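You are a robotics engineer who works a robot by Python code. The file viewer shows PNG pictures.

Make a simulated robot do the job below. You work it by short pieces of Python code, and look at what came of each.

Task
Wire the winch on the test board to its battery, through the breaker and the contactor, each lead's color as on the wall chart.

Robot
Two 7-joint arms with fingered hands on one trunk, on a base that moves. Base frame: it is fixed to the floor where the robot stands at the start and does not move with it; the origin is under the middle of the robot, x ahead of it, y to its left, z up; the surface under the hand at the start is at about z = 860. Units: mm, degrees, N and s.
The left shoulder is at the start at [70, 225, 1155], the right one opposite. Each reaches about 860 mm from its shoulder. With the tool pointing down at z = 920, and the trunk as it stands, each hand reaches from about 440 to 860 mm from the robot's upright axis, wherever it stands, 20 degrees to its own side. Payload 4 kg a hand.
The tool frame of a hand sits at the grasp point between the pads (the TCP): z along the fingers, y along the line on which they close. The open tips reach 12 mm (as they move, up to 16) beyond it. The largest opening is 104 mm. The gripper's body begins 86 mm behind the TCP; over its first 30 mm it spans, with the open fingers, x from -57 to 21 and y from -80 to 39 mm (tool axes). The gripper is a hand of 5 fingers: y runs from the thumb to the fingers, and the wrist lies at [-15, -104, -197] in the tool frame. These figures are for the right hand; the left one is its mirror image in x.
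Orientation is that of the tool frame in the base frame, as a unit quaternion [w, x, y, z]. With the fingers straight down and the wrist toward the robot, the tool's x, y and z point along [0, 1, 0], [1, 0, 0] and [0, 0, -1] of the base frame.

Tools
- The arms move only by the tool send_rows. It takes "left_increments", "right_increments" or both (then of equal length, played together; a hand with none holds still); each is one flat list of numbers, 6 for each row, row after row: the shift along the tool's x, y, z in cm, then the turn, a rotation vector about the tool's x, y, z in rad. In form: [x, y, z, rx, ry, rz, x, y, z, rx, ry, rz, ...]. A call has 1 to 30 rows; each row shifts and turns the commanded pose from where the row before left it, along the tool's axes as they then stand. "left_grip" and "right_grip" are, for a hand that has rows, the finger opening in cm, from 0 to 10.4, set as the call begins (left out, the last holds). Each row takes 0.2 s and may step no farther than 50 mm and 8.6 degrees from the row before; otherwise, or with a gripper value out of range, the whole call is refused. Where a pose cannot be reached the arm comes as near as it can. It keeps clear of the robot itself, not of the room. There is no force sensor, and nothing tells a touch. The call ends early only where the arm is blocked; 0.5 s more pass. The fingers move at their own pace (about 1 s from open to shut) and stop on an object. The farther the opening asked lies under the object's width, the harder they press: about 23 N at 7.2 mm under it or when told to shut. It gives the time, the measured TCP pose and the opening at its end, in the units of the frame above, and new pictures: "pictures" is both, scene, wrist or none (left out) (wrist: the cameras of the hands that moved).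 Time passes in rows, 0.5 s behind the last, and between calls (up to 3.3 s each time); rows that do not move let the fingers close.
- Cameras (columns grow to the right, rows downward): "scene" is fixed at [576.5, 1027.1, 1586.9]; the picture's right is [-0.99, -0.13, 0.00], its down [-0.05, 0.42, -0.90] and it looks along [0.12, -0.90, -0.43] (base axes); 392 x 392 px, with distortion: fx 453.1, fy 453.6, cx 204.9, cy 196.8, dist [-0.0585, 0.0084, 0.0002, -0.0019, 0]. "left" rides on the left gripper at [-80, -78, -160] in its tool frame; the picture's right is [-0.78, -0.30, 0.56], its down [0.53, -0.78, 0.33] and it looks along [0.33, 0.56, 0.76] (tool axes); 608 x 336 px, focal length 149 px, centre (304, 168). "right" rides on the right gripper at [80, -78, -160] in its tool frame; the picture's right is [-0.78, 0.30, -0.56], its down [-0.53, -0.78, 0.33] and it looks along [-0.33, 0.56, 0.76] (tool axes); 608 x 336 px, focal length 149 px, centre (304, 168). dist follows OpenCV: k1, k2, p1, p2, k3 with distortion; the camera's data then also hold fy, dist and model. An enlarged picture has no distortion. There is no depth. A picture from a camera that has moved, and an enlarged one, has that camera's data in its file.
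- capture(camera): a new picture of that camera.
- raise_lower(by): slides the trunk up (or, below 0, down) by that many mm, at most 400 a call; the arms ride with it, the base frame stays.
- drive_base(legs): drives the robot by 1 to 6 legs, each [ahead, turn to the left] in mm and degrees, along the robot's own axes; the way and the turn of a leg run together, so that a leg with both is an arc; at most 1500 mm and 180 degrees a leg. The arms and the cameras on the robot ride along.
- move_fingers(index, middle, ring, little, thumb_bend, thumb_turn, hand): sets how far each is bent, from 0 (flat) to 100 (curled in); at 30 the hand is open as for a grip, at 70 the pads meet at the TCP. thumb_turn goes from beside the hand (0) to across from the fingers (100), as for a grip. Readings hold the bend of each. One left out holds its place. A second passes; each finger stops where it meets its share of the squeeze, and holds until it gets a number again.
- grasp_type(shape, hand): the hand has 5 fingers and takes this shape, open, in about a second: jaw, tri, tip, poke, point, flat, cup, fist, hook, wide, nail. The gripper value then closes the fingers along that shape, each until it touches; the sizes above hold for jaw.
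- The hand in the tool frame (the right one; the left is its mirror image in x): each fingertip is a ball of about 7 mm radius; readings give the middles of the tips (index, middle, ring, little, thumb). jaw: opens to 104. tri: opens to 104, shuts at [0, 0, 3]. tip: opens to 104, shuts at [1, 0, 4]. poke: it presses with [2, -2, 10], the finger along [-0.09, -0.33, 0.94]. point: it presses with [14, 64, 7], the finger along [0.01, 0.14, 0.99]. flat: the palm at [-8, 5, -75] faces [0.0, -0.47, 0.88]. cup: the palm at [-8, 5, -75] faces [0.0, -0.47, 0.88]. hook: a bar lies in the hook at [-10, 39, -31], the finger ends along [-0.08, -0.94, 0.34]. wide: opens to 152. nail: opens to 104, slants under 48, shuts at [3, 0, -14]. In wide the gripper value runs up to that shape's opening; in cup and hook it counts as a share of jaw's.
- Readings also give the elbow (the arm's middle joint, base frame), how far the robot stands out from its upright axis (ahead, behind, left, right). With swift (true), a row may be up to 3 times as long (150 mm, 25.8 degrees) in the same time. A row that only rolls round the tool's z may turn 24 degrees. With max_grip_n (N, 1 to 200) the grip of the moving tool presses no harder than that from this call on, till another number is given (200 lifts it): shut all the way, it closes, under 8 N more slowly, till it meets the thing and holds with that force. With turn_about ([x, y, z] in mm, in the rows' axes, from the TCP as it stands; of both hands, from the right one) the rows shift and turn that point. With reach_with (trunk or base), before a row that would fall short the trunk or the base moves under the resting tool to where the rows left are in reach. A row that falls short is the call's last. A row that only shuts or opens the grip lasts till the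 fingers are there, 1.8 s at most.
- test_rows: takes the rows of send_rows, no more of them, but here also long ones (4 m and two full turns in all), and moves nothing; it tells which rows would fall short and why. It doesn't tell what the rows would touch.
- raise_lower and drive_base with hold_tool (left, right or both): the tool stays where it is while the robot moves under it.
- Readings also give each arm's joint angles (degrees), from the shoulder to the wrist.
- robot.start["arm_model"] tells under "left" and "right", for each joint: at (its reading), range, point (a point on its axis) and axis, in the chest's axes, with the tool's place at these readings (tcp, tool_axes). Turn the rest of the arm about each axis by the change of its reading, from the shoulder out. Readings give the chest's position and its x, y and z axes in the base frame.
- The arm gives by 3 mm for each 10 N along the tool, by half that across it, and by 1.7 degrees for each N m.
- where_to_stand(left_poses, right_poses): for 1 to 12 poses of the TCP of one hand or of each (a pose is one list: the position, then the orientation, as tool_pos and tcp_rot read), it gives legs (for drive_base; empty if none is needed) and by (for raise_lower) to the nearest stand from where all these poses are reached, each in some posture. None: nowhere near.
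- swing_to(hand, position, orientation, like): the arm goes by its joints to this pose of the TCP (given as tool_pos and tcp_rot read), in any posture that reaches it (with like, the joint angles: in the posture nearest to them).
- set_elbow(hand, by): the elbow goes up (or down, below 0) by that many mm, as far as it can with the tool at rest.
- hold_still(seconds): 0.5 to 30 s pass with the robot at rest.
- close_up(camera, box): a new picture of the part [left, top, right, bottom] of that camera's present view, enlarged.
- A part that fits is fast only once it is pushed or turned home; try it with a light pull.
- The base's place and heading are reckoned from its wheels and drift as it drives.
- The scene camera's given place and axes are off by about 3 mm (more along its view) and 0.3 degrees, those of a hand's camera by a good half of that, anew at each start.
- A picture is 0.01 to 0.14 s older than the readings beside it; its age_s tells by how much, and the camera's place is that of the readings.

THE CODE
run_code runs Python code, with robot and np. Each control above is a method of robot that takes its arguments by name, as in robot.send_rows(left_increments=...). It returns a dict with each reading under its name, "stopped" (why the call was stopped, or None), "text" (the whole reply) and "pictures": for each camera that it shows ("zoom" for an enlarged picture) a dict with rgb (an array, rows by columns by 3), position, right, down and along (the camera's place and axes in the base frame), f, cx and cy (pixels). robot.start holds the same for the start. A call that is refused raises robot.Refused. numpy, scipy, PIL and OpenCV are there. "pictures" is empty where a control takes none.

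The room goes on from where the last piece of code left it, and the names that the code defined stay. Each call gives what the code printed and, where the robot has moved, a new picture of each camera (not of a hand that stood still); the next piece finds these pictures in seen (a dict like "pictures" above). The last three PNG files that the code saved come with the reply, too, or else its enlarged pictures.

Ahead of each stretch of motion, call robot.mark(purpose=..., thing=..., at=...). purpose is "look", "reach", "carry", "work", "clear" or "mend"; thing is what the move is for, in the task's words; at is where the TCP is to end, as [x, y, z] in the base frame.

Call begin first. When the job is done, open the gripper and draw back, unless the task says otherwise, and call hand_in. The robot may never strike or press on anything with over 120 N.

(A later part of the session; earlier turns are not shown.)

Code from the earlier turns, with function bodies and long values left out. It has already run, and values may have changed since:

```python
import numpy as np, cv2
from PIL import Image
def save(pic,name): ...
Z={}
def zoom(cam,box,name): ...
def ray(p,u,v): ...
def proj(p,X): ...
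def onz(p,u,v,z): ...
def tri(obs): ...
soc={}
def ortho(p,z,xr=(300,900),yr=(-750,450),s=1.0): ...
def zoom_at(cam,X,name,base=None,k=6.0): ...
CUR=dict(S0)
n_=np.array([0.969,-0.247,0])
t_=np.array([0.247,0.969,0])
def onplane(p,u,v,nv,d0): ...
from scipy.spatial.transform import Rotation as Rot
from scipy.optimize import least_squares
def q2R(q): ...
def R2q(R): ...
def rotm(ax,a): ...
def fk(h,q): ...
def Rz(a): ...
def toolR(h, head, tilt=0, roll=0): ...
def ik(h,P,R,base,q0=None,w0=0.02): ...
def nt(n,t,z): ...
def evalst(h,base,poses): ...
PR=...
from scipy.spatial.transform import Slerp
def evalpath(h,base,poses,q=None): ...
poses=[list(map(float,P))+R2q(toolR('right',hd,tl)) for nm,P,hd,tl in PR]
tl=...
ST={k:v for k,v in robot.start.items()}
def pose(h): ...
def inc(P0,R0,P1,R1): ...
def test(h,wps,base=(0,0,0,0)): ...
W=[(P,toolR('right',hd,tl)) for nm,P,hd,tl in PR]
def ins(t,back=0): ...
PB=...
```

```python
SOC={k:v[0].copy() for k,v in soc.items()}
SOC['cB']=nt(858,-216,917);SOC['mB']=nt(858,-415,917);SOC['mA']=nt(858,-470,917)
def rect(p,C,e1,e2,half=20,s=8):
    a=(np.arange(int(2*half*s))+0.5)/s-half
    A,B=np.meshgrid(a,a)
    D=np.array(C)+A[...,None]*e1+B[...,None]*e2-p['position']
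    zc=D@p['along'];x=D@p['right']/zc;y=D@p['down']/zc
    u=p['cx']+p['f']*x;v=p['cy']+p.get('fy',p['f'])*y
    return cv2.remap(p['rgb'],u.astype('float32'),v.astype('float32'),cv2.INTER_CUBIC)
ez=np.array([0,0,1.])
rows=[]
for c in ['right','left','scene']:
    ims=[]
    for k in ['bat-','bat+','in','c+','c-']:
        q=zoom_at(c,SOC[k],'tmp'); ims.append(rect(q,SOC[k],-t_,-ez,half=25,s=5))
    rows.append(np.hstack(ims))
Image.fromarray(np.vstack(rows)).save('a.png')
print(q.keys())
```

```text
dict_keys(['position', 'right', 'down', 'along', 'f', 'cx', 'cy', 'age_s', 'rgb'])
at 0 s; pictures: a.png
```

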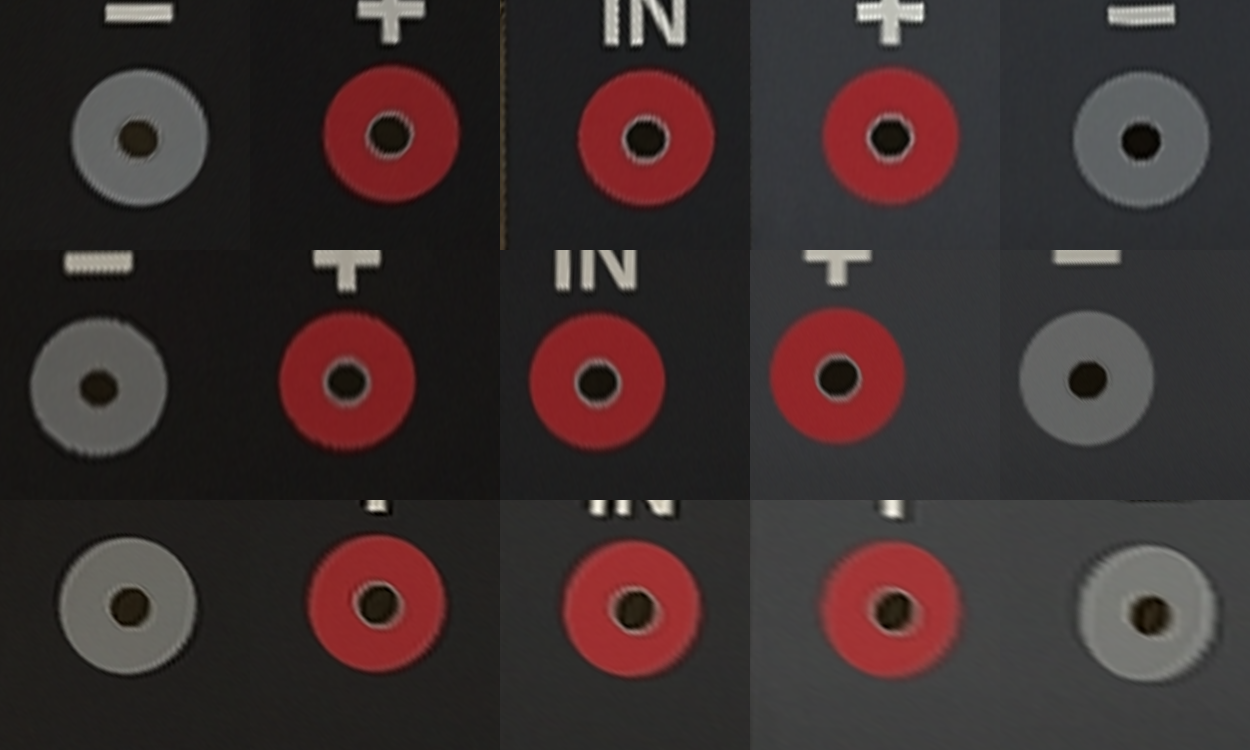

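```python
from scipy.ndimage import map_coordinates, gaussian_filter
def findsock(q,C,red,half=32,s=5):
    im=rect(q,C,-t_,-ez,half,s).astype(np.float32)
    g=(im[...,0]-0.5*(im[...,1]+im[...,2])) if red else im.mean(2)
    if not red: g=np.minimum(g,150)
    r=int(16.5*s);yy,xx=np.mgrid[-r:r+1,-r:r+1];rr=np.hypot(xx,yy)/s
    T=((rr<13.4)&(rr>4.2)).astype(np.float32)
    M=cv2.matchTemplate(g,T,cv2.TM_CCOEFF_NORMED);_,sc,_,loc=cv2.minMaxLoc(M)
    c=np.array(loc,float)+r
    gs=gaussian_filter(g,1.5)
    for it in range(2):
        th=np.linspace(0,2*np.pi,72,endpoint=False);rs=np.arange(11,16,0.05)*s;pts=[]
        for a in th:
            pr=map_coordinates(gs,[c[1]+rs*np.sin(a),c[0]+rs*np.cos(a)],order=1,mode='nearest')
            d=-np.gradient(gaussian_filter(pr,4));i=np.argmax(d);pts.append(c+rs[i]*np.array([np.cos(a),np.sin(a)]))
        pts=np.array(pts)
        f=lambda x:np.hypot(*(pts-x[:2]).T)-x[2]
        so=least_squares(f,[*c,13.5*s],loss='cauchy',f_scale=1.0);c=so.x[:2]
    res=np.median(np.abs(f(so.x)))/s
    a=(c+0.5)/s-half
    X=np.array(C)-a[0]*t_-a[1]*ez
    vis=im.astype(np.uint8).copy();cv2.circle(vis,(int(c[0]*16),int(c[1]*16)),int(so.x[2]*16),(0,255,0),1,cv2.LINE_AA,4)
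    return X,sc,so.x[2]/s,res,vis
RED={'bat+','in','out','c+'}
OBS=[];VIEWS=[]
def camdir(q,X):
    d=np.array(X)-q['position'];return np.array([d@q['right'],d@q['down']])/(d@q['along'])
def observe(cam,keys,stand,out='obs.png',guess=None):
    p=CUR[cam];H,W=p['rgb'].shape[:2]
    v=dict(cam=cam,stand=stand,pic={k:x for k,x in p.items() if k!='rgb'})
    if cam!='scene': v['P'],v['R']=pose(cam)
    VIEWS.append(v);vi=len(VIEWS)-1;ims=[]
    for k in keys:
        C=guess(k) if guess else SOC[k]
        if (C-p['position'])@p['along']<20 or (C-p['position'])@n_<15: continue
        u,w=proj(p,C)
        if not(6<u<W-6 and 6<w<H-6): continue
        q=zoom_at(cam,C,'tmp')
        X,sc,r,res,vis=findsock(q,C,k in RED)
        ok=sc>0.6 and res<0.25 and 12.8<r<14.3
        print(cam,k,'off(t,z)=%.1f %.1f sc %.2f r %.2f res %.2f'%((X-C)@t_,(X-C)[2],sc,r,res),'OK' if ok else 'rejected')
        if ok: OBS.append(dict(v=vi,k=k,xy=camdir(q,X)))
        ims.append(cv2.resize(vis,(160,160),interpolation=cv2.INTER_AREA))
    return np.hstack(ims) if ims else None
def stack(ims,name):
    ims=[i for i in ims if i is not None];W=max(i.shape[1] for i in ims)
    Image.fromarray(np.vstack([np.pad(i,((0,0),(0,W-i.shape[1]),(0,0))) for i in ims])).save(name)
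K8=['bat-','bat+','in','out','c+','c-','cA','cB']
stack([observe(c,K8,0) for c in ['right','left','scene']],'a.png')
```

```text
right bat- off(t,z)=-3.0 -2.6 sc 0.97 r 13.55 res 0.05 OK
right bat+ off(t,z)=-3.3 -1.8 sc 0.95 r 13.55 res 0.05 OK
right in off(t,z)=-4.3 -2.5 sc 0.95 r 13.54 res 0.06 OK
right out off(t,z)=-3.3 -2.5 sc 0.95 r 13.55 res 0.05 OK
right c+ off(t,z)=-3.2 -2.2 sc 0.95 r 13.48 res 0.03 OK
right c- off(t,z)=-3.3 -2.9 sc 0.94 r 13.50 res 0.05 OK
right cA off(t,z)=-4.3 -3.1 sc 0.94 r 13.46 res 0.06 OK
right cB off(t,z)=-4.0 -0.6 sc 0.57 r 13.40 res 0.12 rejected
left bat- off(t,z)=5.3 -2.4 sc 0.96 r 13.64 res 0.06 OK
left bat+ off(t,z)=5.5 -1.1 sc 0.94 r 13.66 res 0.06 OK
left in off(t,z)=5.6 -1.3 sc 0.95 r 13.51 res 0.03 OK
left out off(t,z)=6.4 -1.0 sc 0.95 r 13.50 res 0.01 OK
left c+ off(t,z)=7.5 -0.2 sc 0.96 r 13.39 res 0.01 OK
left c- off(t,z)=7.6 -0.7 sc 0.95 r 13.38 res 0.02 OK
left cA off(t,z)=7.8 -0.6 sc 0.95 r 13.34 res 0.03 OK
left cB off(t,z)=9.1 2.2 sc 0.95 r 13.31 res 0.04 OK
scene bat- off(t,z)=-0.5 3.8 sc 0.96 r 13.60 res 0.05 OK
scene bat+ off(t,z)=-0.3 4.3 sc 0.95 r 13.59 res 0.03 OK
scene in off(t,z)=-1.4 3.2 sc 0.94 r 13.55 res 0.05 OK
scene out off(t,z)=-2.2 3.2 sc 0.94 r 13.51 res 0.05 OK
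scene c+ off(t,z)=-3.2 3.1 sc 0.94 r 13.54 res 0.08 OK
scene c- off(t,z)=-4.4 2.3 sc 0.92 r 13.54 res 0.06 OK
scene cA off(t,z)=-4.9 1.8 sc 0.92 r 13.54 res 0.07 OK
scene cB off(t,z)=-3.6 4.4 sc 0.93 r 13.48 res 0.08 OK
at 0 s; pictures: a.png
```

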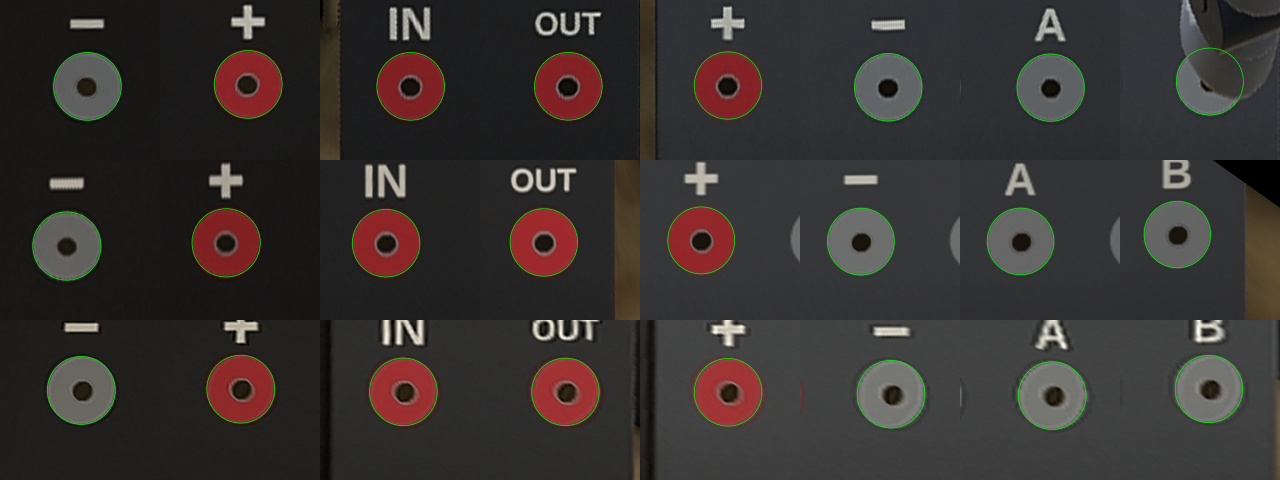

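```python
PROF=dict(rb=8.8,rp=3.35,Lp=19.8,ch=2.2,rt=1.7,Lc=33.5,Lb=45.5,rr=5.0,fil=1.3)
def projv(q,X):
    D=X-q['position'];z=D@q['along']
    return np.stack([q['cx']+q['f']*(D@q['right'])/z,q['cy']+q.get('fy',q['f'])*(D@q['down'])/z],-1)
def axis(hd,pt=0):
    a,b=np.radians([hd,pt]);return np.array([np.cos(a)*np.cos(b),np.sin(a)*np.cos(b),np.sin(b)])
def plugpts(q,F,d,pr=None,sel=None):
    # outline points and outward 3D normals; F = centre of the sleeve's front face
    pr=pr or PROF;v=q['position']-F;v/=np.linalg.norm(v)
    e1=np.cross(d,v);e1/=np.linalg.norm(e1);e2=np.cross(e1,d);front=v@d>0
    P=[];N=[];K=[]
    for sg in(1,-1):
        for s in np.linspace(-pr['Lc']+2,-3,14): P.append(F+s*d+sg*pr['rb']*e1);N.append(sg*e1);K.append('b')
        for s in np.linspace(6,pr['Lp']-pr['ch']-1,10): P.append(F+s*d+sg*pr['rp']*e1);N.append(sg*e1);K.append('p')
        for a in np.linspace(.25,.8,4):
            P.append(F-(pr['Lc']+a*(pr['Lb']-pr['Lc']))*d+sg*(pr['rb']+a*(pr['rr']-pr['rb']))*e1);N.append(sg*e1-0.3*d);K.append('t')
    sg2=-1 if front else 1
    vv=v@d;w=np.sqrt(1-vv*vv);wd=(d-vv*v)/w
    for a in np.radians([-62,-54,-46,-38,38,46,54,62]):
        rad=np.cos(a)*sg2*e2+np.sin(a)*e1
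        nn=rad*abs(vv)+d*abs(rad@v);nn/=np.linalg.norm(nn)
        P.append(F-pr['fil']*d+(pr['rb']-pr['fil'])*rad+pr['fil']*nn);N.append(nn);K.append('f')
    for a in np.radians([-25,0,25]):
        rad=np.cos(a)*sg2*e2+np.sin(a)*e1;P.append(F+pr['Lp']*d+pr['rt']*rad);N.append(wd);K.append('e')
    return np.array(P),np.array(N),np.array(K)
def edgefind(q,P,N,rng_mm):
    lab=q.get('lab')
    if lab is None:
        lab=cv2.cvtColor(q['rgb'],cv2.COLOR_RGB2LAB).astype(np.float32);lab=cv2.GaussianBlur(lab,(0,0),0.7);q['lab']=lab
    U=projv(q,P);Nn=projv(q,P+0.5*N)-U;Nn/=np.linalg.norm(Nn,axis=1)[:,None]
    sc=q['f']/((P.mean(0)-q['position'])@q['along']);R=max(2.0,rng_mm*sc);ss=np.arange(-R,R+.01,.25)
    XY=U[:,None]+ss[None,:,None]*Nn[:,None]
    pr=np.stack([map_coordinates(lab[...,c],[XY[...,1],XY[...,0]],order=1,mode='nearest') for c in range(3)],-1)
    g=np.linalg.norm(np.gradient(gaussian_filter(pr,(0,2,0)),axis=1)*[0.7,1.3,1.3],axis=2)
    i=np.argmax(g*np.exp(-0.5*(ss/R)**2),1)
    H,W=q['rgb'].shape[:2];ins=(U[:,0]>2)&(U[:,0]<W-3)&(U[:,1]>2)&(U[:,1]<H-3)
    return U+ss[i][:,None]*Nn,Nn,ins&(g[np.arange(len(i)),i]>0.4)&(i>0)&(i<len(ss)-1),sc
def fitplug(qs,x0,make,prior=None,rngs=(3,2,1.2,0.8),kinds='bptfe'):
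    x=np.array(x0,float)
    for rg in rngs:
        E=[]
        for q in qs:
            P,N,K=plugpts(q,*make(x));e,nn,ok,sc=edgefind(q,P,N,rg);ok&=np.array([k in kinds for k in K]);E.append((e,nn,ok,sc))
        def f(x):
            r=[]
            for q,(e,nn,ok,sc) in zip(qs,E):
                P,N,K=plugpts(q,*make(x));r.append((((projv(q,P)-e)*nn).sum(1)/sc)[ok])
            if prior: r.append(prior(x))
            return np.concatenate(r)
        so=least_squares(f,x,loss='cauchy',f_scale=rg/5);x=so.x
    r=f(x);return x,float(np.median(np.abs(r))),float(np.mean(np.abs(r)<0.3))
def drawplug(q,F,d,size=260,up=None):
    P,N,K=plugpts(q,F,d);U=projv(q,P);c=projv(q,(F-12*d)[None])[0];sc=q['f']/((F-q['position'])@q['along']);k=size/(sc*90)
    M=np.array([[k,0,size/2-k*c[0]],[0,k,size/2-k*c[1]]]);im=cv2.warpAffine(q['rgb'],M,(size,size),flags=cv2.INTER_CUBIC)
    for u in U@M[:,:2].T+M[:,2]: cv2.circle(im,(int(u[0]*16),int(u[1]*16)),14,(0,255,0),-1,cv2.LINE_AA,4)
    return im
def colmask(rgb,col):
    h=cv2.cvtColor(rgb,cv2.COLOR_RGB2HSV).astype(int);H,S,V=h[...,0],h[...,1],h[...,2]
    if col=='R': return ((H<8)|(H>168))&(S>90)&(V>50)
    if col=='Y': return (H>18)&(H<34)&(S>165)&(V>70)
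    if col=='B': return (H>100)&(H<125)&(S>110)&(V>50)
    if col=='K': return (V<62)&(S<110)
def coarse(q,F,hd,col,dh=(0,),half=45):
    # template search of the sleeve's silhouette on a top view
    best=None;s=2
    for a in dh:
        d=axis(hd+a);l=np.cross(ez,d);C=np.array(F)-20*d
        m=colmask(rect(q,C,d,l,half,s),col).astype(np.float32)
        v=q['position']-C;wid=np.hypot(1,(v@l)/v[2])
        xs=(np.arange(60*s)+.5)/s-30-20;ys=(np.arange(40*s)+.5)/s-20;X,Y=np.meshgrid(xs,ys)
        r=np.interp(X,[-60,-45.6,-45.5,-33.5,0,0.1],[2.5,2.5,5,8.8,8.8,0])*wid
        T=(np.abs(Y)<r).astype(np.float32)
        M=cv2.matchTemplate(m,T,cv2.TM_CCOEFF_NORMED);_,sc,_,loc=cv2.minMaxLoc(M)
        Fn=C+(loc[0]/s+50-half)*d+(loc[1]/s+20-half)*l
        if best is None or sc>best[0]: best=(sc,Fn,hd+a)
    return best
ZT=864.0
PL={'R2a':([545,-37,ZT],-90),'R2b':([483,-37,ZT],-92),'R1a':([770,113,ZT],6),'R1b':([765,158,ZT],4),'K1':([503,-336,ZT],-120),'K2':([450,-307,ZT],-120),'Y1':([690,-245,ZT],72),'Y2':([633,-226,ZT],72),'B1':([418,-412,ZT],140),'B2':([372,-450,ZT],140)}
def tableplug(q,name,dh=(-8,-4,0,4,8)):
    F,hd=PL[name];sc,F,hd=coarse(q,F,hd,name[0],dh)
    z=F[2];mk=lambda x:(np.array([x[0],x[1],z]),axis(x[2]))
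    x,med,inl=fitplug([q],[F[0],F[1],hd],mk)
    return mk(x)[0],x[2],sc,med,inl
ims=[]
for vi,c,names in [(0,'right',['R2a','R2b','R1a','R1b','K1','K2','Y1','Y2','B1','B2']),(1,'left',['R2a','R2b','R1a','R1b','Y1','Y2']),(2,'scene',['R2a','R2b','R1a','R1b','K1','K2','Y1','Y2','B1','B2'])]:
    row=[]
    for nm in names:
        q=zoom_at(c,np.array(PL[nm][0])-15*axis(PL[nm][1]),'%d_%s'%(vi,nm))
        F,hd,sc,med,inl=tableplug(q,nm);print(c,nm,F,'%.1f sc %.2f med %.2f inl %.2f'%(hd,sc,med,inl));row.append(drawplug(q,F,axis(hd),190))
        q['fit']=(F,hd)
    ims.append(np.hstack(row))
stack(ims,'a.png')
```

```text
right R2a [543.2 -39.8 864. ] -91.3 sc 0.95 med 0.11 inl 0.70
right R2b [482.4 -39.2 864. ] -93.5 sc 0.96 med 0.12 inl 0.69
right R1a [765.  111.1 864. ] 6.7 sc 0.91 med 0.16 inl 0.67
right R1b [759.1 156.4 864. ] 4.0 sc 0.91 med 0.15 inl 0.70
right K1 [ 502.5 -338.2  864. ] -118.6 sc 0.89 med 0.11 inl 0.61
right K2 [ 449.4 -309.8  864. ] -118.5 sc 0.95 med 0.21 inl 0.72
right Y1 [ 688.7 -248.6  864. ] 70.9 sc 0.95 med 0.17 inl 0.70
right Y2 [ 631.8 -228.5  864. ] 71.0 sc 0.95 med 0.13 inl 0.75
right B1 [ 422.1 -414.9  864. ] 127.3 sc 0.91 med 0.05 inl 0.76
right B2 [ 374.4 -451.8  864. ] 127.4 sc 0.90 med 0.07 inl 0.79
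left R2a [546.3 -34.8 864. ] -90.6 sc 0.97 med 0.12 inl 0.79
left R2b [485.5 -34.5 864. ] -93.2 sc 0.97 med 0.10 inl 0.93
left R1a [766.9 117.1 864. ] 6.9 sc 0.95 med 0.20 inl 0.66
left R1b [761.  162.5 864. ] 4.0 sc 0.95 med 0.22 inl 0.67
left Y1 [ 692.3 -242.8  864. ] 71.0 sc 0.94 med 0.13 inl 0.72
left Y2 [ 635.3 -223.5  864. ] 70.9 sc 0.95 med 0.09 inl 0.75
scene R2a [540.  -50.1 864. ] -90.8 sc 0.84 med 0.06 inl 0.80
scene R2b [478.2 -49.1 864. ] -93.1 sc 0.84 med 0.01 inl 0.77
scene R1a [765.7 102.6 864. ] 7.8 sc 0.92 med 0.10 inl 0.90
scene R1b [759.6 149.  864. ] 5.1 sc 0.94 med 0.10 inl 0.91
scene K1 [ 498.1 -353.   864. ] -117.9 sc 0.67 med 0.11 inl 0.77
scene K2 [ 444.3 -323.5  864. ] -118.3 sc 0.70 med 0.09 inl 0.85
scene Y1 [ 686.8 -263.7  864. ] 70.4 sc 0.70 med 0.08 inl 0.94
scene Y2 [ 629.2 -242.6  864. ] 70.3 sc 0.72 med 0.01 inl 0.93
scene B1 [ 416.5 -430.7  864. ] 127.6 sc 0.73 med 0.13 inl 0.82
scene B2 [ 368.2 -468.   864. ] 127.6 sc 0.73 med 0.15 inl 0.79
at 0 s; pictures: a.png
```

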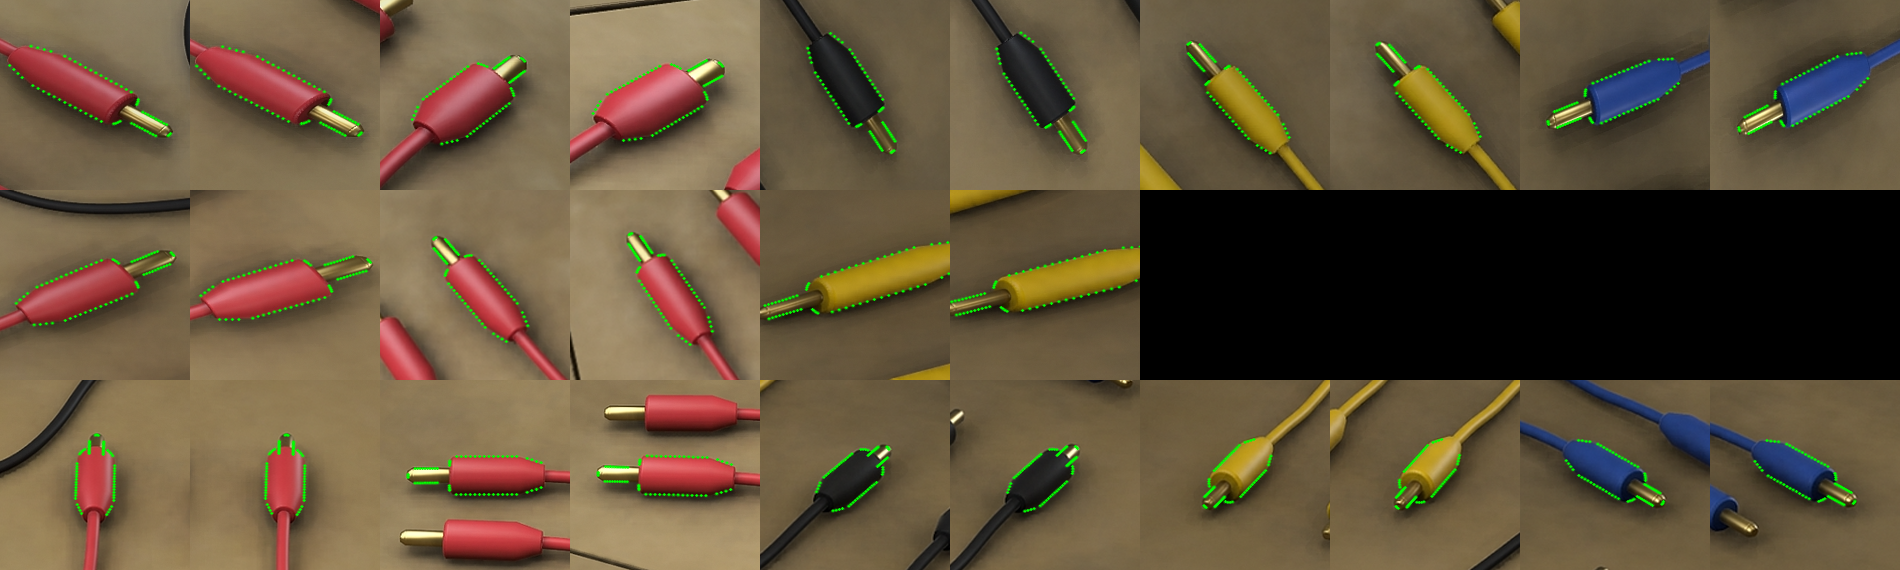

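```python
EP={nm:0 for nm in PL}   # epoch of each plug: changes once it has been moved
def addplugobs(vi,nm,q,F,hd): OBS.append(dict(v=vi,k='%s#%d'%(nm,EP[nm]),xy=camdir(q,F-15*axis(hd))))
for vi in range(3):
    for nm in PL:
        q=Z.get('%d_%s'%(vi,nm))
        if q is not None: addplugobs(vi,nm,q,*q['fit'])
for nm in PL: PL[nm]=(list(Z['0_'+nm]['fit'][0]),Z['0_'+nm]['fit'][1])
def upd(r):
    for k,v in r.items():
        if k not in('pictures','text'): ST[k]=v
    for k,v in r.get('pictures',{}).items():
        if k!='zoom': CUR[k]=v
    if r.get('stopped'): print('STOPPED',r['stopped'])
    return r
def cap(*cams):
    for c in cams: CUR[c]=robot.capture(camera=c)['pictures'][c]
robot.mark(purpose='reach',thing='yellow lead',at=[682,-267,868])
r=upd(robot.raise_lower(by=100))
r=upd(robot.drive_base(legs=[[113,10]]));print(r['text'])
```

```text
t: 3.6
left_tool_pos: [662.1, 279.4, 1317.5]
left_tcp_rot: [-0.001, 0.644, 0.765, -0.001]
left_opening: 103.3
left_shape: jaw
left_bend: [30.0, 30.0, 30.0, 30.0, 30.0, 97.0]
left_fingertips: [[-6.7, 58.0, 3.0], [10.9, 58.8, 4.6], [27.9, 59.3, -0.1], [42.5, 57.0, -18.8], [0.1, -59.5, 1.9]]
left_joint angles: [99.4, 31.6, -54.9, 87.8, 64.9, -107.3, 45.1]
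left_elbow: [393.8, 447.2, 1314.2]
right_tool_pos: [654.5, -209.0, 1308.8]
right_tcp_rot: [-0.002, 0.643, 0.766, -0.001]
right_opening: 103.6
right_shape: jaw
right_bend: [30.0, 30.0, 30.0, 30.0, 30.0, 97.0]
right_fingertips: [[5.9, 57.9, 3.7], [-10.9, 59.4, 3.7], [-28.3, 59.2, -0.4], [-43.0, 56.8, -18.5], [0.1, -58.4, 1.6]]
right_joint angles: [89.8, 54.7, -39.1, 105.7, -105.9, 113.1, -141.7]
right_elbow: [463.3, -424.8, 1272.9]
trunk travel left (down, up): [-751.0, 189.0]
robot x, y, heading: [108.3, 6.8, 9.7]
stands out: [664.0, 270.0, 465.0, 568.0]
chest position: [112.1, 9.2, 1255.1]
chest axes: [[0.985, 0.1725, -0.0011], [-0.1725, 0.985, 0.0001], [0.0011, 0.0001, 1.0]]
at 4 s; pictures: scene, right, left
```

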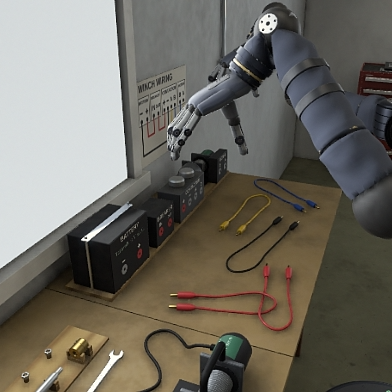

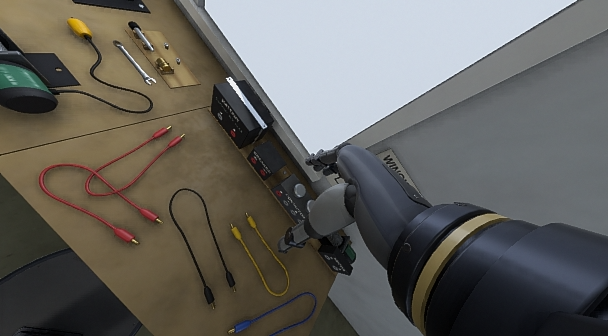

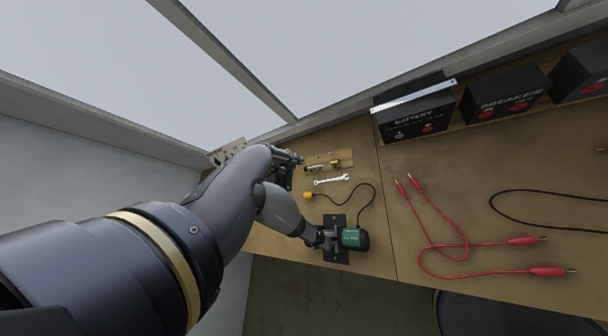

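```python
q=zoom_at('scene',nt(858,-440,930),'m1');a=rect(q,nt(858,-440,930),-t_,-ez,90,3)
q=zoom_at('right',nt(858,-440,930),'m2');b=rect(q,nt(858,-440,930),-t_,-ez,90,3)
Image.fromarray(np.hstack([a,b])).save('b.png')
def mount(h):
    P,R=pose(h);p=CUR[h];return R.T@(p['position']-P),R.T@np.stack([p['right'],p['down'],p['along']],1)
np.set_printoptions(precision=3)
for h in['right','left']:
    print(mount(h)); v=[x for x in VIEWS if x['cam']==h][0];p=v['pic'];print(v['R'].T@(p['position']-v['P']),v['R'].T@np.stack([p['right'],p['down'],p['along']],1))
np.set_printoptions(precision=1)
```

```text
(array([  22.472, -238.174,  -60.483]), array([[-0.814, -0.392, -0.429],
       [ 0.154, -0.857,  0.492],
       [-0.56 ,  0.334,  0.758]]))
[  80.1  -78.8 -161.7] [[-0.775 -0.535 -0.336]
 [ 0.296 -0.778  0.555]
 [-0.558  0.331  0.761]]
(array([-158.991, -181.537,  -60.527]), array([[-0.715,  0.659,  0.234],
       [-0.422, -0.674,  0.607],
       [ 0.558,  0.335,  0.76 ]]))
[ -79.413  -75.076 -159.6  ] [[-0.777  0.532  0.336]
 [-0.293 -0.779  0.555]
 [ 0.557  0.333  0.761]]
at 4 s; pictures: b.png
```

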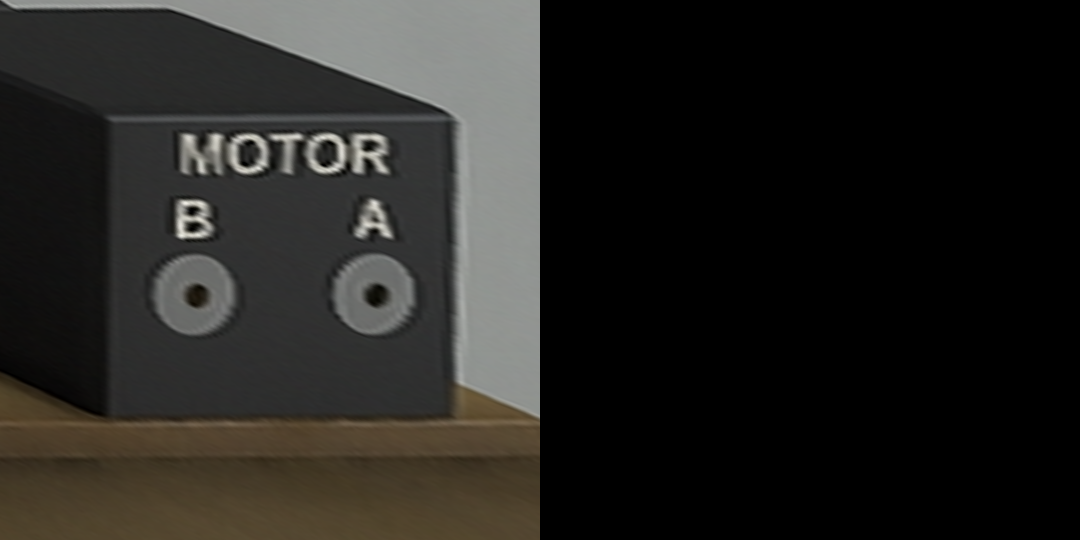

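```python
cap('right','left','scene')
np.set_printoptions(precision=4)
for h in['right','left']: print(mount(h))
np.set_printoptions(precision=1)
SOC['mB']=nt(858,-413,918);SOC['mA']=nt(858,-472,918)
K10=K8+['mB','mA']
ims=[observe('right',K10,1)];vr=len(VIEWS)-1
ims.append(observe('left',K10,1));vl=len(VIEWS)-1
ims.append(observe('scene',['mB','mA'],0))
def obsplugs(c,vi,names,dh=(-4,0,4)):
    row=[];p=CUR[c];H,W=p['rgb'].shape[:2]
    for nm in names:
        C=np.array(PL[nm][0])-15*axis(PL[nm][1]);u,w=proj(p,C)
        if not(8<u<W-8 and 8<w<H-8): continue
        q=zoom_at(c,C,'%d_%s'%(vi,nm));F,hd,sc,med,inl=tableplug(q,nm,dh);q['fit']=(F,hd)
        ok=sc>0.8 and inl>0.55
        print(c,nm,F,'%.1f sc %.2f med %.2f inl %.2f'%(hd,sc,med,inl),ok);row.append(drawplug(q,F,axis(hd),160))
        if ok: addplugobs(vi,nm,q,F,hd)
    return np.hstack(row) if row else None
ims.append(obsplugs('right',vr,list(PL)));ims.append(obsplugs('left',vl,['R2a','R2b','R1a','R1b']))
stack(ims,'a.png')
```

```text
(array([  81.5801,  -78.9527, -159.3326]), array([[-0.7744, -0.5356, -0.337 ],
       [ 0.2952, -0.7768,  0.5563],
       [-0.5597,  0.3313,  0.7595]]))
(array([ -80.115 ,  -76.2314, -161.7052]), array([[-0.7757,  0.5344,  0.3357],
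       [-0.2952, -0.7773,  0.5555],
       [ 0.5578,  0.3318,  0.7608]]))
right bat- off(t,z)=1.9 -5.2 sc 0.95 r 13.65 res 0.10 OK
right bat+ off(t,z)=0.6 -3.6 sc 0.93 r 13.67 res 0.07 OK
right in off(t,z)=-1.6 -3.1 sc 0.93 r 13.61 res 0.09 OK
right out off(t,z)=-1.1 -3.3 sc 0.93 r 13.62 res 0.08 OK
right c+ off(t,z)=-1.5 -2.4 sc 0.94 r 13.48 res 0.08 OK
right c- off(t,z)=-1.8 -3.2 sc 0.94 r 13.48 res 0.09 OK
right cA off(t,z)=-2.6 -2.7 sc 0.94 r 13.45 res 0.10 OK
right cB off(t,z)=-1.7 0.5 sc 0.73 r 13.15 res 0.15 OK
right mB off(t,z)=2.8 2.0 sc 0.96 r 13.29 res 0.08 OK
right mA off(t,z)=3.0 2.7 sc 0.95 r 13.27 res 0.12 OK
left bat- off(t,z)=5.5 -2.7 sc 0.95 r 13.70 res 0.05 OK
left bat+ off(t,z)=5.3 -1.0 sc 0.94 r 13.67 res 0.08 OK
left in off(t,z)=4.6 -0.9 sc 0.95 r 13.61 res 0.05 OK
left out off(t,z)=4.9 -0.8 sc 0.95 r 13.59 res 0.04 OK
left c+ off(t,z)=5.3 -0.0 sc 0.95 r 13.47 res 0.03 OK
scene mB off(t,z)=-2.2 3.5 sc 0.94 r 13.52 res 0.08 OK
scene mA off(t,z)=-3.4 3.6 sc 0.94 r 13.50 res 0.10 OK
right R2a [540.8 -38.9 864. ] -90.9 sc 0.98 med 0.11 inl 0.72 True
right R2b [480.  -38.6 864. ] -93.0 sc 0.98 med 0.12 inl 0.88 True
right R1a [762.9 113.7 864. ] 6.9 sc 0.95 med 0.09 inl 0.75 True
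right R1b [757.1 159.2 864. ] 4.2 sc 0.94 med 0.21 inl 0.72 True
right K1 [ 501.1 -337.6  864. ] -118.3 sc 0.95 med 0.22 inl 0.52 False
right K2 [ 448.  -309.1  864. ] -118.4 sc 0.95 med 0.17 inl 0.64 True
right Y1 [ 687.  -247.8  864. ] 71.1 sc 0.97 med 0.16 inl 0.63 True
right Y2 [ 629.9 -228.   864. ] 71.1 sc 0.97 med 0.14 inl 0.67 True
right B1 [ 420.8 -414.5  864. ] 127.6 sc 0.96 med 0.04 inl 0.82 True
left R2a [542.5 -35.6 864. ] -90.5 sc 0.97 med 0.11 inl 0.94 True
left R2b [481.4 -35.3 864. ] -92.9 sc 0.97 med 0.08 inl 0.93 True
left R1a [765.  117.6 864. ] 7.6 sc 0.97 med 0.17 inl 0.73 True
left R1b [758.9 163.3 864. ] 5.0 sc 0.97 med 0.14 inl 0.79 True
at 4 s; pictures: a.png
```

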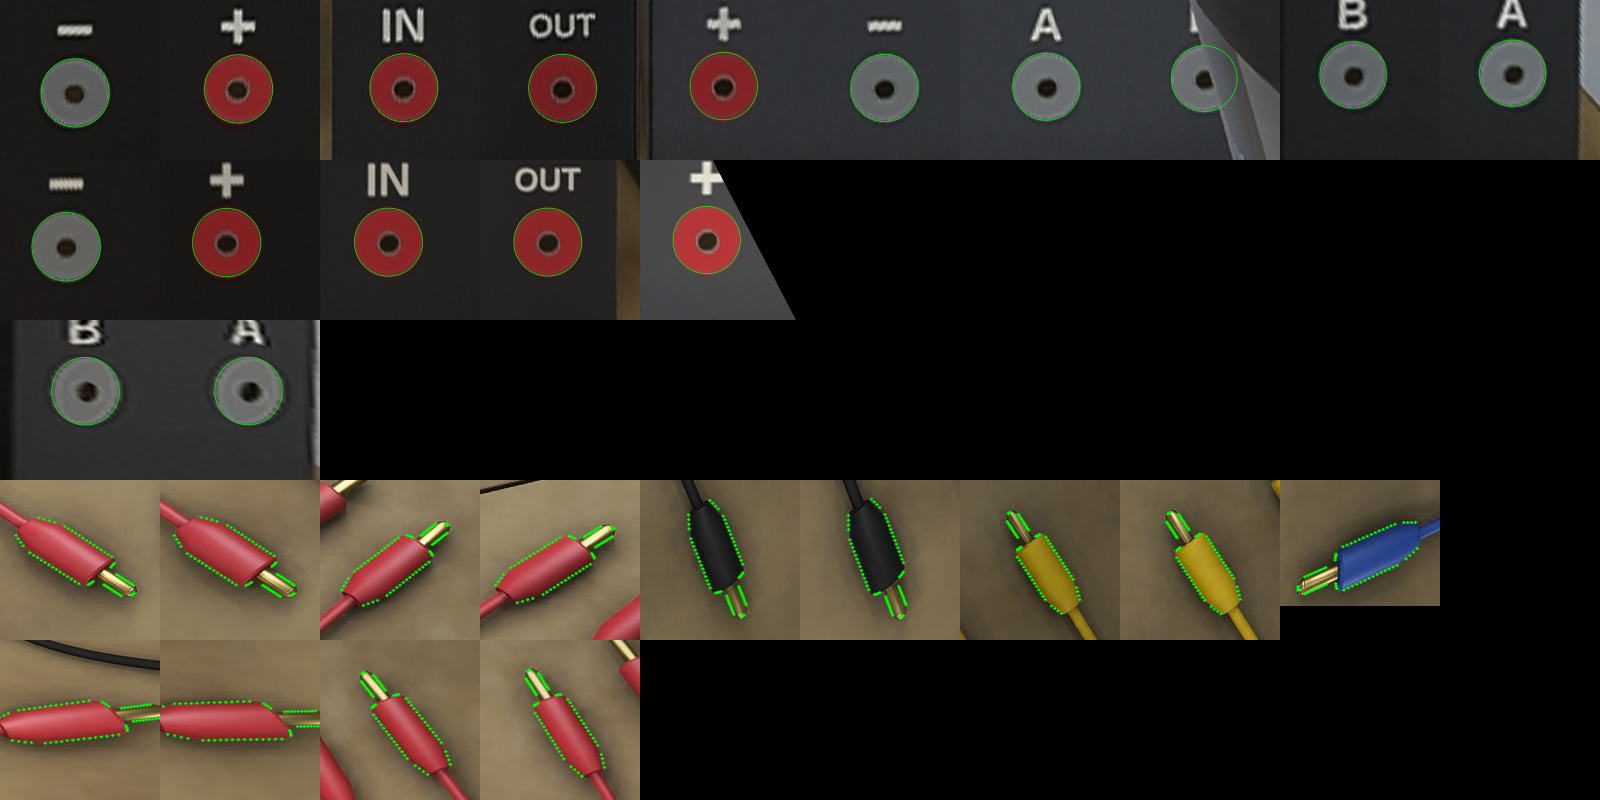

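```python
OBS[:]=[o for o in OBS if not(o['v']==vr and o['k']=='cB')]
from scipy.sparse import lil_matrix
PTS={k:SOC[k].copy() for k in SOC}
CAL={'right':np.zeros(6),'left':np.zeros(6),'scene':np.zeros(6)};STAND={}
def camRC(p): return np.stack([p['right'],p['down'],p['along']],1),np.array(p['position'],float)
def orth(R):
    u,s,v=np.linalg.svd(R);return u@v
def corrected(v,cal,dv,so):
    R,C=v['RC']
    C=C+R@(cal[:3]+dv[:3]);R=R@Rot.from_rotvec(np.radians(cal[3:]+dv[3:])).as_matrix()
    if so is not None:
        Q=Rz(so[2]);c0=np.array([600,-200,0.]);C=Q@(C-c0)+c0+[so[0],so[1],0];R=Q@R
    return R,C
def ba(ref=1,verbose=True,sv=(0.7,0.08)):
    for v in VIEWS:
        if 'RC' not in v: R,C=camRC(v['pic']);v['RC']=(orth(R),C)
        v.setdefault('dv',np.zeros(6))
    keys=sorted({o['k'] for o in OBS})
    for k in keys:
        if k not in PTS: nm=k.split('#')[0];PTS[k]=np.array(PL[nm][0])-15*axis(PL[nm][1])
    hv=[i for i,v in enumerate(VIEWS) if v['cam']!='scene'];sts=sorted({v['stand'] for v in VIEWS if v['cam']!='scene'}-{ref})
    cams=['right','left','scene']
    x0=np.concatenate([CAL[c] for c in cams]+[VIEWS[i]['dv'] for i in hv]+[STAND.get(s,np.zeros(3)) for s in sts]+[PTS[k] for k in keys])
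    ov=np.array([o['v'] for o in OBS]);ok=np.array([keys.index(o['k']) for o in OBS]);oxy=np.array([o['xy'] for o in OBS])
    so_=np.array([keys.index(k) for k in keys if k in SOC]);pl_=np.array([keys.index(k) for k in keys if '#0' in k])
    isplug=np.array(['#' in o['k'] for o in OBS])
    def unpack(x):
        cal={c:x[6*i:6*i+6] for i,c in enumerate(cams)};j=18
        dv={i:x[j+6*a:j+6*a+6] for a,i in enumerate(hv)};j+=6*len(hv)
        so={s:x[j+3*a:j+3*a+3] for a,s in enumerate(sts)};j+=3*len(sts)
        return cal,dv,so,x[j:].reshape(-1,3)
    def f(x,raw=False):
        cal,dv,so,X=unpack(x)
        RC=[corrected(v,cal[v['cam']],dv.get(i,np.zeros(6)),so.get(v['stand']) if v['cam']!='scene' else None) for i,v in enumerate(VIEWS)]
        Rs=np.array([a for a,b in RC])[ov];Cs=np.array([b for a,b in RC])[ov]
        D=np.einsum('nji,nj->ni',Rs,X[ok]-Cs);e=(D[:,:2]/D[:,2:]-oxy)*D[:,2:]*D[:,2:]/np.linalg.norm(D,axis=1)[:,None]
        if raw: return e
        r=[(e/np.where(isplug,0.3,0.15)[:,None]).ravel()]
        for c in cams: r.append(cal[c]/([3,3,5,.3,.3,.3] if c=='scene' else [2,2,2,.25,.25,.25]))
        for i in hv: r.append(dv[i]/np.repeat(sv,3))
        for s in sts: r.append(so[s]/[6,6,.6])
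        Sx=X[so_];r.append((Sx[:,2]-Sx[:,2].mean())/0.15)
        tt=Sx@t_;A=np.c_[np.ones(len(tt)),tt];nn=Sx@n_;r.append((nn-A@np.linalg.lstsq(A,nn,rcond=None)[0])/0.3)
        r.append((X[pl_,2]-X[pl_,2].mean())/0.3)
        r.append(((X-np.array([PTS[k] for k in keys]))/100).ravel())
        return np.concatenate(r)
    s=least_squares(f,x0,loss='soft_l1',f_scale=2.5,x_scale='jac',max_nfev=30)
    cal,dv,so,X=unpack(s.x)
    for c in cams: CAL[c]=cal[c].copy()
    for i in hv: VIEWS[i]['dv']=dv[i].copy()
    STAND.clear();STAND.update({a:b.copy() for a,b in so.items()})
    for k,xx in zip(keys,X):
        PTS[k]=xx.copy()
        if k in SOC: SOC[k]=xx.copy()
    e=np.linalg.norm(f(s.x,True),axis=1)
    cov=np.linalg.inv(s.jac.T@s.jac);sd=np.sqrt(np.diag(cov))
    global ZP;ZP=X[pl_,2].mean()
    if verbose:
        with np.printoptions(precision=2):
            print('rms %.2f'%np.sqrt((e**2).mean()),'worst',[(OBS[i]['v'],OBS[i]['k'],round(e[i],2)) for i in np.argsort(-e)[:4]])
            for i,c in enumerate(cams): print(c,CAL[c],'+-',sd[6*i:6*i+6])
            print('stands',STAND)
            for i in hv[-4:]: print('view',i,VIEWS[i]['cam'],dv[i])
            j=len(x0)-3*len(keys)
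            print('plug axis z %.1f'%ZP,'socket z %.1f'%SOC['cA'][2],'sd',sd[j+3*keys.index('cA'):][:3])
ba()
for k in K10: print(k,SOC[k],'n %.1f t %.1f'%(SOC[k]@n_,SOC[k]@t_))
for k in PTS:
    if '#' in k: print(k,PTS[k])
```

```text
rms 0.12 worst [(2, 'R1a#0', np.float64(0.46)), (1, 'R1a#0', np.float64(0.3)), (2, 'R1b#0', np.float64(0.23)), (3, 'K2#0', np.float64(0.23))]
right [ 0.71 -1.21 -0.14 -0.03 -0.09  0.1 ] +- [1.63 1.7  1.5  0.11 0.11 0.11]
left [ 1.01 -0.49 -1.95  0.11 -0.03  0.2 ] +- [1.52 1.52 1.52 0.13 0.1  0.13]
scene [ 0.35  6.96 -3.16 -0.1  -0.11 -0.15] +- [2.28 1.93 3.93 0.04 0.11 0.09]
stands {0: array([-4.48, -0.27,  0.09])}
view 0 right [ 0.01 -0.08 -0.08  0.09 -0.02  0.01]
view 1 left [-0.59 -0.35 -1.09  0.06 -0.02  0.03]
view 3 right [ 0.07 -0.07  0.06 -0.09  0.01  0.  ]
view 4 left [ 0.74  0.29  0.76 -0.05  0.02 -0.01]
plug axis z 861.7 socket z 909.3 sd [2.29 2.58 2.68]
bat- [909.2  87.7 909.3] n 859.4 t 309.6
bat+ [889.5   9.1 909.3] n 859.7 t 228.5
in [ 857.6 -118.2  909.3] n 860.2 t 97.3
out [ 842.9 -177.1  909.3] n 860.5 t 36.6
c+ [ 817.1 -280.1  909.3] n 860.9 t -69.6
c- [ 804.8 -329.1  909.3] n 861.2 t -120.1
cA [ 792.5 -377.9  909.3] n 861.3 t -170.5
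cB [ 780.3 -427.2  909.3] n 861.7 t -221.2
mB [ 732.3 -618.2  909.3] n 862.3 t -418.1
mA [ 717.5 -676.9  909.3] n 862.5 t -478.7
B1#0 [ 428.4 -426.8  861.7]
B2#0 [ 380.5 -464.   861.7]
K1#0 [ 507.1 -324.5  861.7]
K2#0 [ 453.8 -295.8  861.6]
R1a#0 [749.5 113.8 861.7]
R1b#0 [743.6 160.3 861.7]
R2a#0 [541.1 -22.1 861.7]
R2b#0 [480.3 -21.6 861.7]
Y1#0 [ 682.4 -261.7  861.7]
Y2#0 [ 625.  -241.7  861.7]
at 4 s; pictures: none, as the robot has not moved
```

```python
r=upd(robot.grasp_type(shape='tri',hand='right'))
print({k:r[k] for k in r if k.startswith('right')})
```

```text
{'right_tool_pos': [652.6, -209.0, 1309.3], 'right_tcp_rot': [-0.001, 0.643, 0.766, 0.001], 'right_opening': 102.2, 'right_shape': 'tri', 'right_bend': [31.0, 30.0, 92.0, 92.0, 30.0, 97.0], 'right_fingertips': [[8.1, 57.8, 2.5], [-8.8, 59.2, 4.4], [-25.1, -7.2, -50.0], [-37.3, -9.0, -55.7], [0.1, -58.4, 1.6]], 'right_joint angles': [89.8, 54.8, -39.0, 105.7, -105.9, 113.0, -141.6], 'right_elbow': [463.0, -423.7, 1270.1]}
at 5 s; pictures: scene
```

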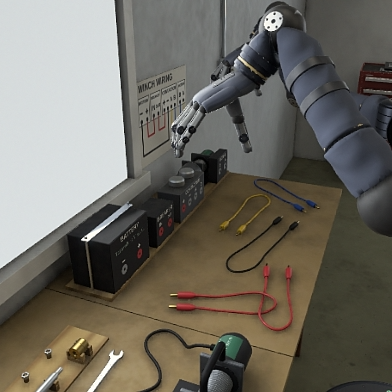

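```python
from scipy.interpolate import PchipInterpolator, CubicSpline
a0=np.radians(-14.3)
A=np.array([SOC[k] for k in K10]);tt=np.linalg.svd(A-A.mean(0))[2][0];tt*=np.sign(tt[1]);tt[2]=0;tt/=np.linalg.norm(tt)
t_=tt;n_=np.array([tt[1],-tt[0],0]);HD=np.degrees(np.arctan2(n_[1],n_[0]));print('board heading',HD)
CMD={'right':(np.array([653.3,-209.0,1309.0]),toolR('right',99.93))}
LOG=[]
def plan(h,wps,vmax=42,wmax=7.5,ramp=3,minrows=2):
    P0,R0=CMD[h];Ps=np.array([P0]+[np.array(w[0],float) for w in wps]);Rs=Rot.from_matrix([R0]+[w[1] for w in wps])
    ang=np.degrees((Rs[:-1].inv()*Rs[1:]).magnitude());dl=np.linalg.norm(np.diff(Ps,axis=0),axis=1)
    u=np.r_[0,np.cumsum(np.maximum(np.maximum(dl/vmax,ang/wmax),1e-3))]
    fp=PchipInterpolator(u,Ps) if len(u)>2 else (lambda s:P0+np.outer(s/u[-1],Ps[1]-P0));fr=Slerp(u,Rs)
    ud=np.linspace(0,u[-1],600);Pd=fp(ud);Rd=fr(ud)
    c=np.r_[0,np.cumsum(np.maximum(np.linalg.norm(np.diff(Pd,axis=0),axis=1)/vmax,np.degrees((Rd[:-1].inv()*Rd[1:]).magnitude())/wmax)+1e-9)]
    for N in range(minrows,90):
        w=np.minimum(1,np.minimum(np.arange(N)+.7,N-np.arange(N)-.5)/ramp)
        if w.sum()>=c[-1]: break
    s=np.interp(np.cumsum(w)/w.sum()*c[-1],c,ud);s=np.clip(s,0,u[-1])
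    P=fp(s);R=fr(s).as_matrix();rows=[];a,b=P0,R0
    for p,r in zip(P,R): rows.append([float(x) for x in inc(a,b,p,r)]);a,b=p,r
    return rows,(Ps[-1],Rs[-1].as_matrix()),P
def go(h,wps,grip=None,pics='both',check=True,hold=0,force=None,dry=False,**kw):
    rows,end,P=plan(h,wps,**kw);rows=rows+[[0.]*6]*hold
    assert len(rows)<=30,len(rows)
    flat=[x for r in rows for x in r]
    if check or dry:
        t=robot.test_rows(**{h+'_increments':flat})['text']
        if dry: print(len(rows),t);return
        if 'every row is in reach' not in t: print(t);raise RuntimeError('not in reach')
    a={h+'_increments':flat}
    if grip is not None: a[h+'_grip']=grip/10
    if pics: a['pictures']=pics
    if force: a['max_grip_n']=force
    r=upd(robot.send_rows(**a));CMD[h]=end
    Pm,Rm=pose(h);dr=np.degrees(Rot.from_matrix(Rm@end[1].T).as_rotvec())
    LOG.append(dict(cmd=end,meas=(Pm,Rm)))
    print('rows',len(rows),'t',r['t'],'meas',Pm,'meas-cmd',Pm-end[0],'rot',np.round(dr,2).tolist(),'open',r[h+'_opening'],'q',r[h+'_joint angles'])
    print(' tips',r[h+'_fingertips'][:2],r[h+'_fingertips'][4],'chest z',r['chest position'][2])
    return r
for nm in PL:
    hd=PL[nm][1];PL[nm]=(PTS[nm+'#0']+15*axis(hd),hd)
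TILT=8;GB=20
F,hd=PL['Y1'];G=F-GB*axis(hd)
robot.mark(purpose='reach',thing='yellow lead',at=[float(x) for x in G])
r=go('right',[(G+[0,0,55],toolR('right',hd,TILT))],grip=36)
```

```text
board heading -14.071401636288003
rows 13 t 7.7 meas [ 679.9 -267.2  916.7] meas-cmd [-0.8 -0.8 -0. ] rot [-0.16, 0.14, -0.08] open 37.6 q [42.2, 72.5, -61.9, 113.6, -145.4, 62.2, -96.2]
 tips [[9.1, 25.2, 3.7], [-8.5, 24.7, 3.3]] [0.0, -25.9, 3.1] chest z 1256.4
at 8 s; pictures: scene, right
```

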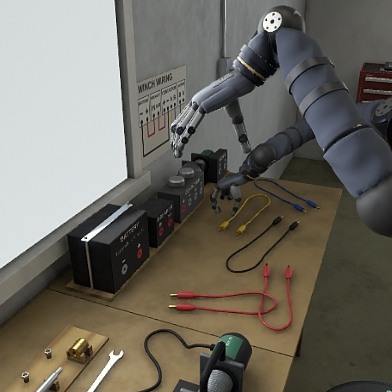

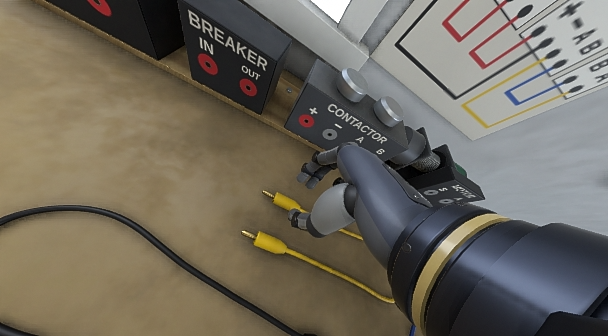

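```python
def calpic(q,v):
    # picture q with the calibrated camera pose of view v
    R,C=corrected(v,CAL[v['cam']],v.get('dv',np.zeros(6)),STAND.get(v['stand']) if v['cam']!='scene' else None)
    o=dict(q);o.update(position=C,right=R[:,0],down=R[:,1],along=R[:,2]);return o
ims=[observe('right',['bat+','in','out','c+','c-','mB'],1)];v1=len(VIEWS)-1
ims.append(obsplugs('right',v1,['Y1','Y2']))
stack(ims,'a.png')
ba()
P,R=CMD['right'];tips=np.array(ST['right_fingertips'])
out=[]
for c,vi in[('right',v1),('scene',2)]:
    q=calpic(zoom_at(c,P,'tmp',k=4 if c=='right' else 6),VIEWS[vi]);im=q['rgb'].copy()
    for i in(0,1,4):
        X=P+R@tips[i];u=projv(q,X[None])[0]
        v=X-q['position'];v/=np.linalg.norm(v);e1=np.cross(v,ez);e1/=np.linalg.norm(e1);e2=np.cross(v,e1)
        U=projv(q,np.array([X+7*(np.cos(a)*e1+np.sin(a)*e2) for a in np.linspace(0,6.28,40)]))
        cv2.polylines(im,[(U*16).astype(np.int32)],True,(0,255,0),1,cv2.LINE_AA,4)
    out.append(cv2.resize(im,None,fx=2,fy=2,interpolation=cv2.INTER_CUBIC))
Image.fromarray(out[0]).save('b.png');Image.fromarray(out[1]).save('c.png')
```

```text
right in off(t,z)=2.1 1.6 sc 0.94 r 13.70 res 0.05 OK
right out off(t,z)=2.0 1.7 sc 0.95 r 13.69 res 0.04 OK
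right c+ off(t,z)=2.0 2.0 sc 0.95 r 13.67 res 0.03 OK
right c- off(t,z)=2.1 2.0 sc 0.92 r 13.65 res 0.05 OK
right mB off(t,z)=4.0 2.8 sc 0.95 r 13.56 res 0.06 OK
right Y1 [ 687.9 -247.7  861.7] 71.0 sc 0.90 med 0.07 inl 0.76 True
right Y2 [ 630.8 -226.1  861.7] 70.9 sc 0.97 med 0.06 inl 0.90 True
rms 0.17 worst [(6, 'Y1#0', np.float64(0.94)), (2, 'R1a#0', np.float64(0.49)), (1, 'Y1#0', np.float64(0.43)), (6, 'Y2#0', np.float64(0.37))]
right [ 0.94 -1.82  0.23  0.03 -0.    0.09] +- [1.38 1.33 1.45 0.11 0.08 0.1 ]
left [ 1.5  -1.59 -2.35  0.15 -0.07  0.12] +- [1.45 1.46 1.5  0.12 0.1  0.12]
scene [ 0.64  5.44  0.99 -0.08 -0.18 -0.12] +- [2.27 1.65 2.58 0.04 0.1  0.08]
stands {0: array([-3.36,  0.41,  0.1 ])}
view 1 left [-0.54 -0.43 -1.27  0.07 -0.02  0.04]
view 3 right [ 0.03 -0.49  0.   -0.06 -0.01 -0.01]
view 4 left [ 0.76  0.23  0.85 -0.05  0.01 -0.03]
view 6 right [-0.01  0.54  0.34 -0.05  0.04  0.01]
plug axis z 864.6 socket z 912.4 sd [1.68 1.64 1.85]
at 8 s; pictures: a.png, b.png, c.png
```

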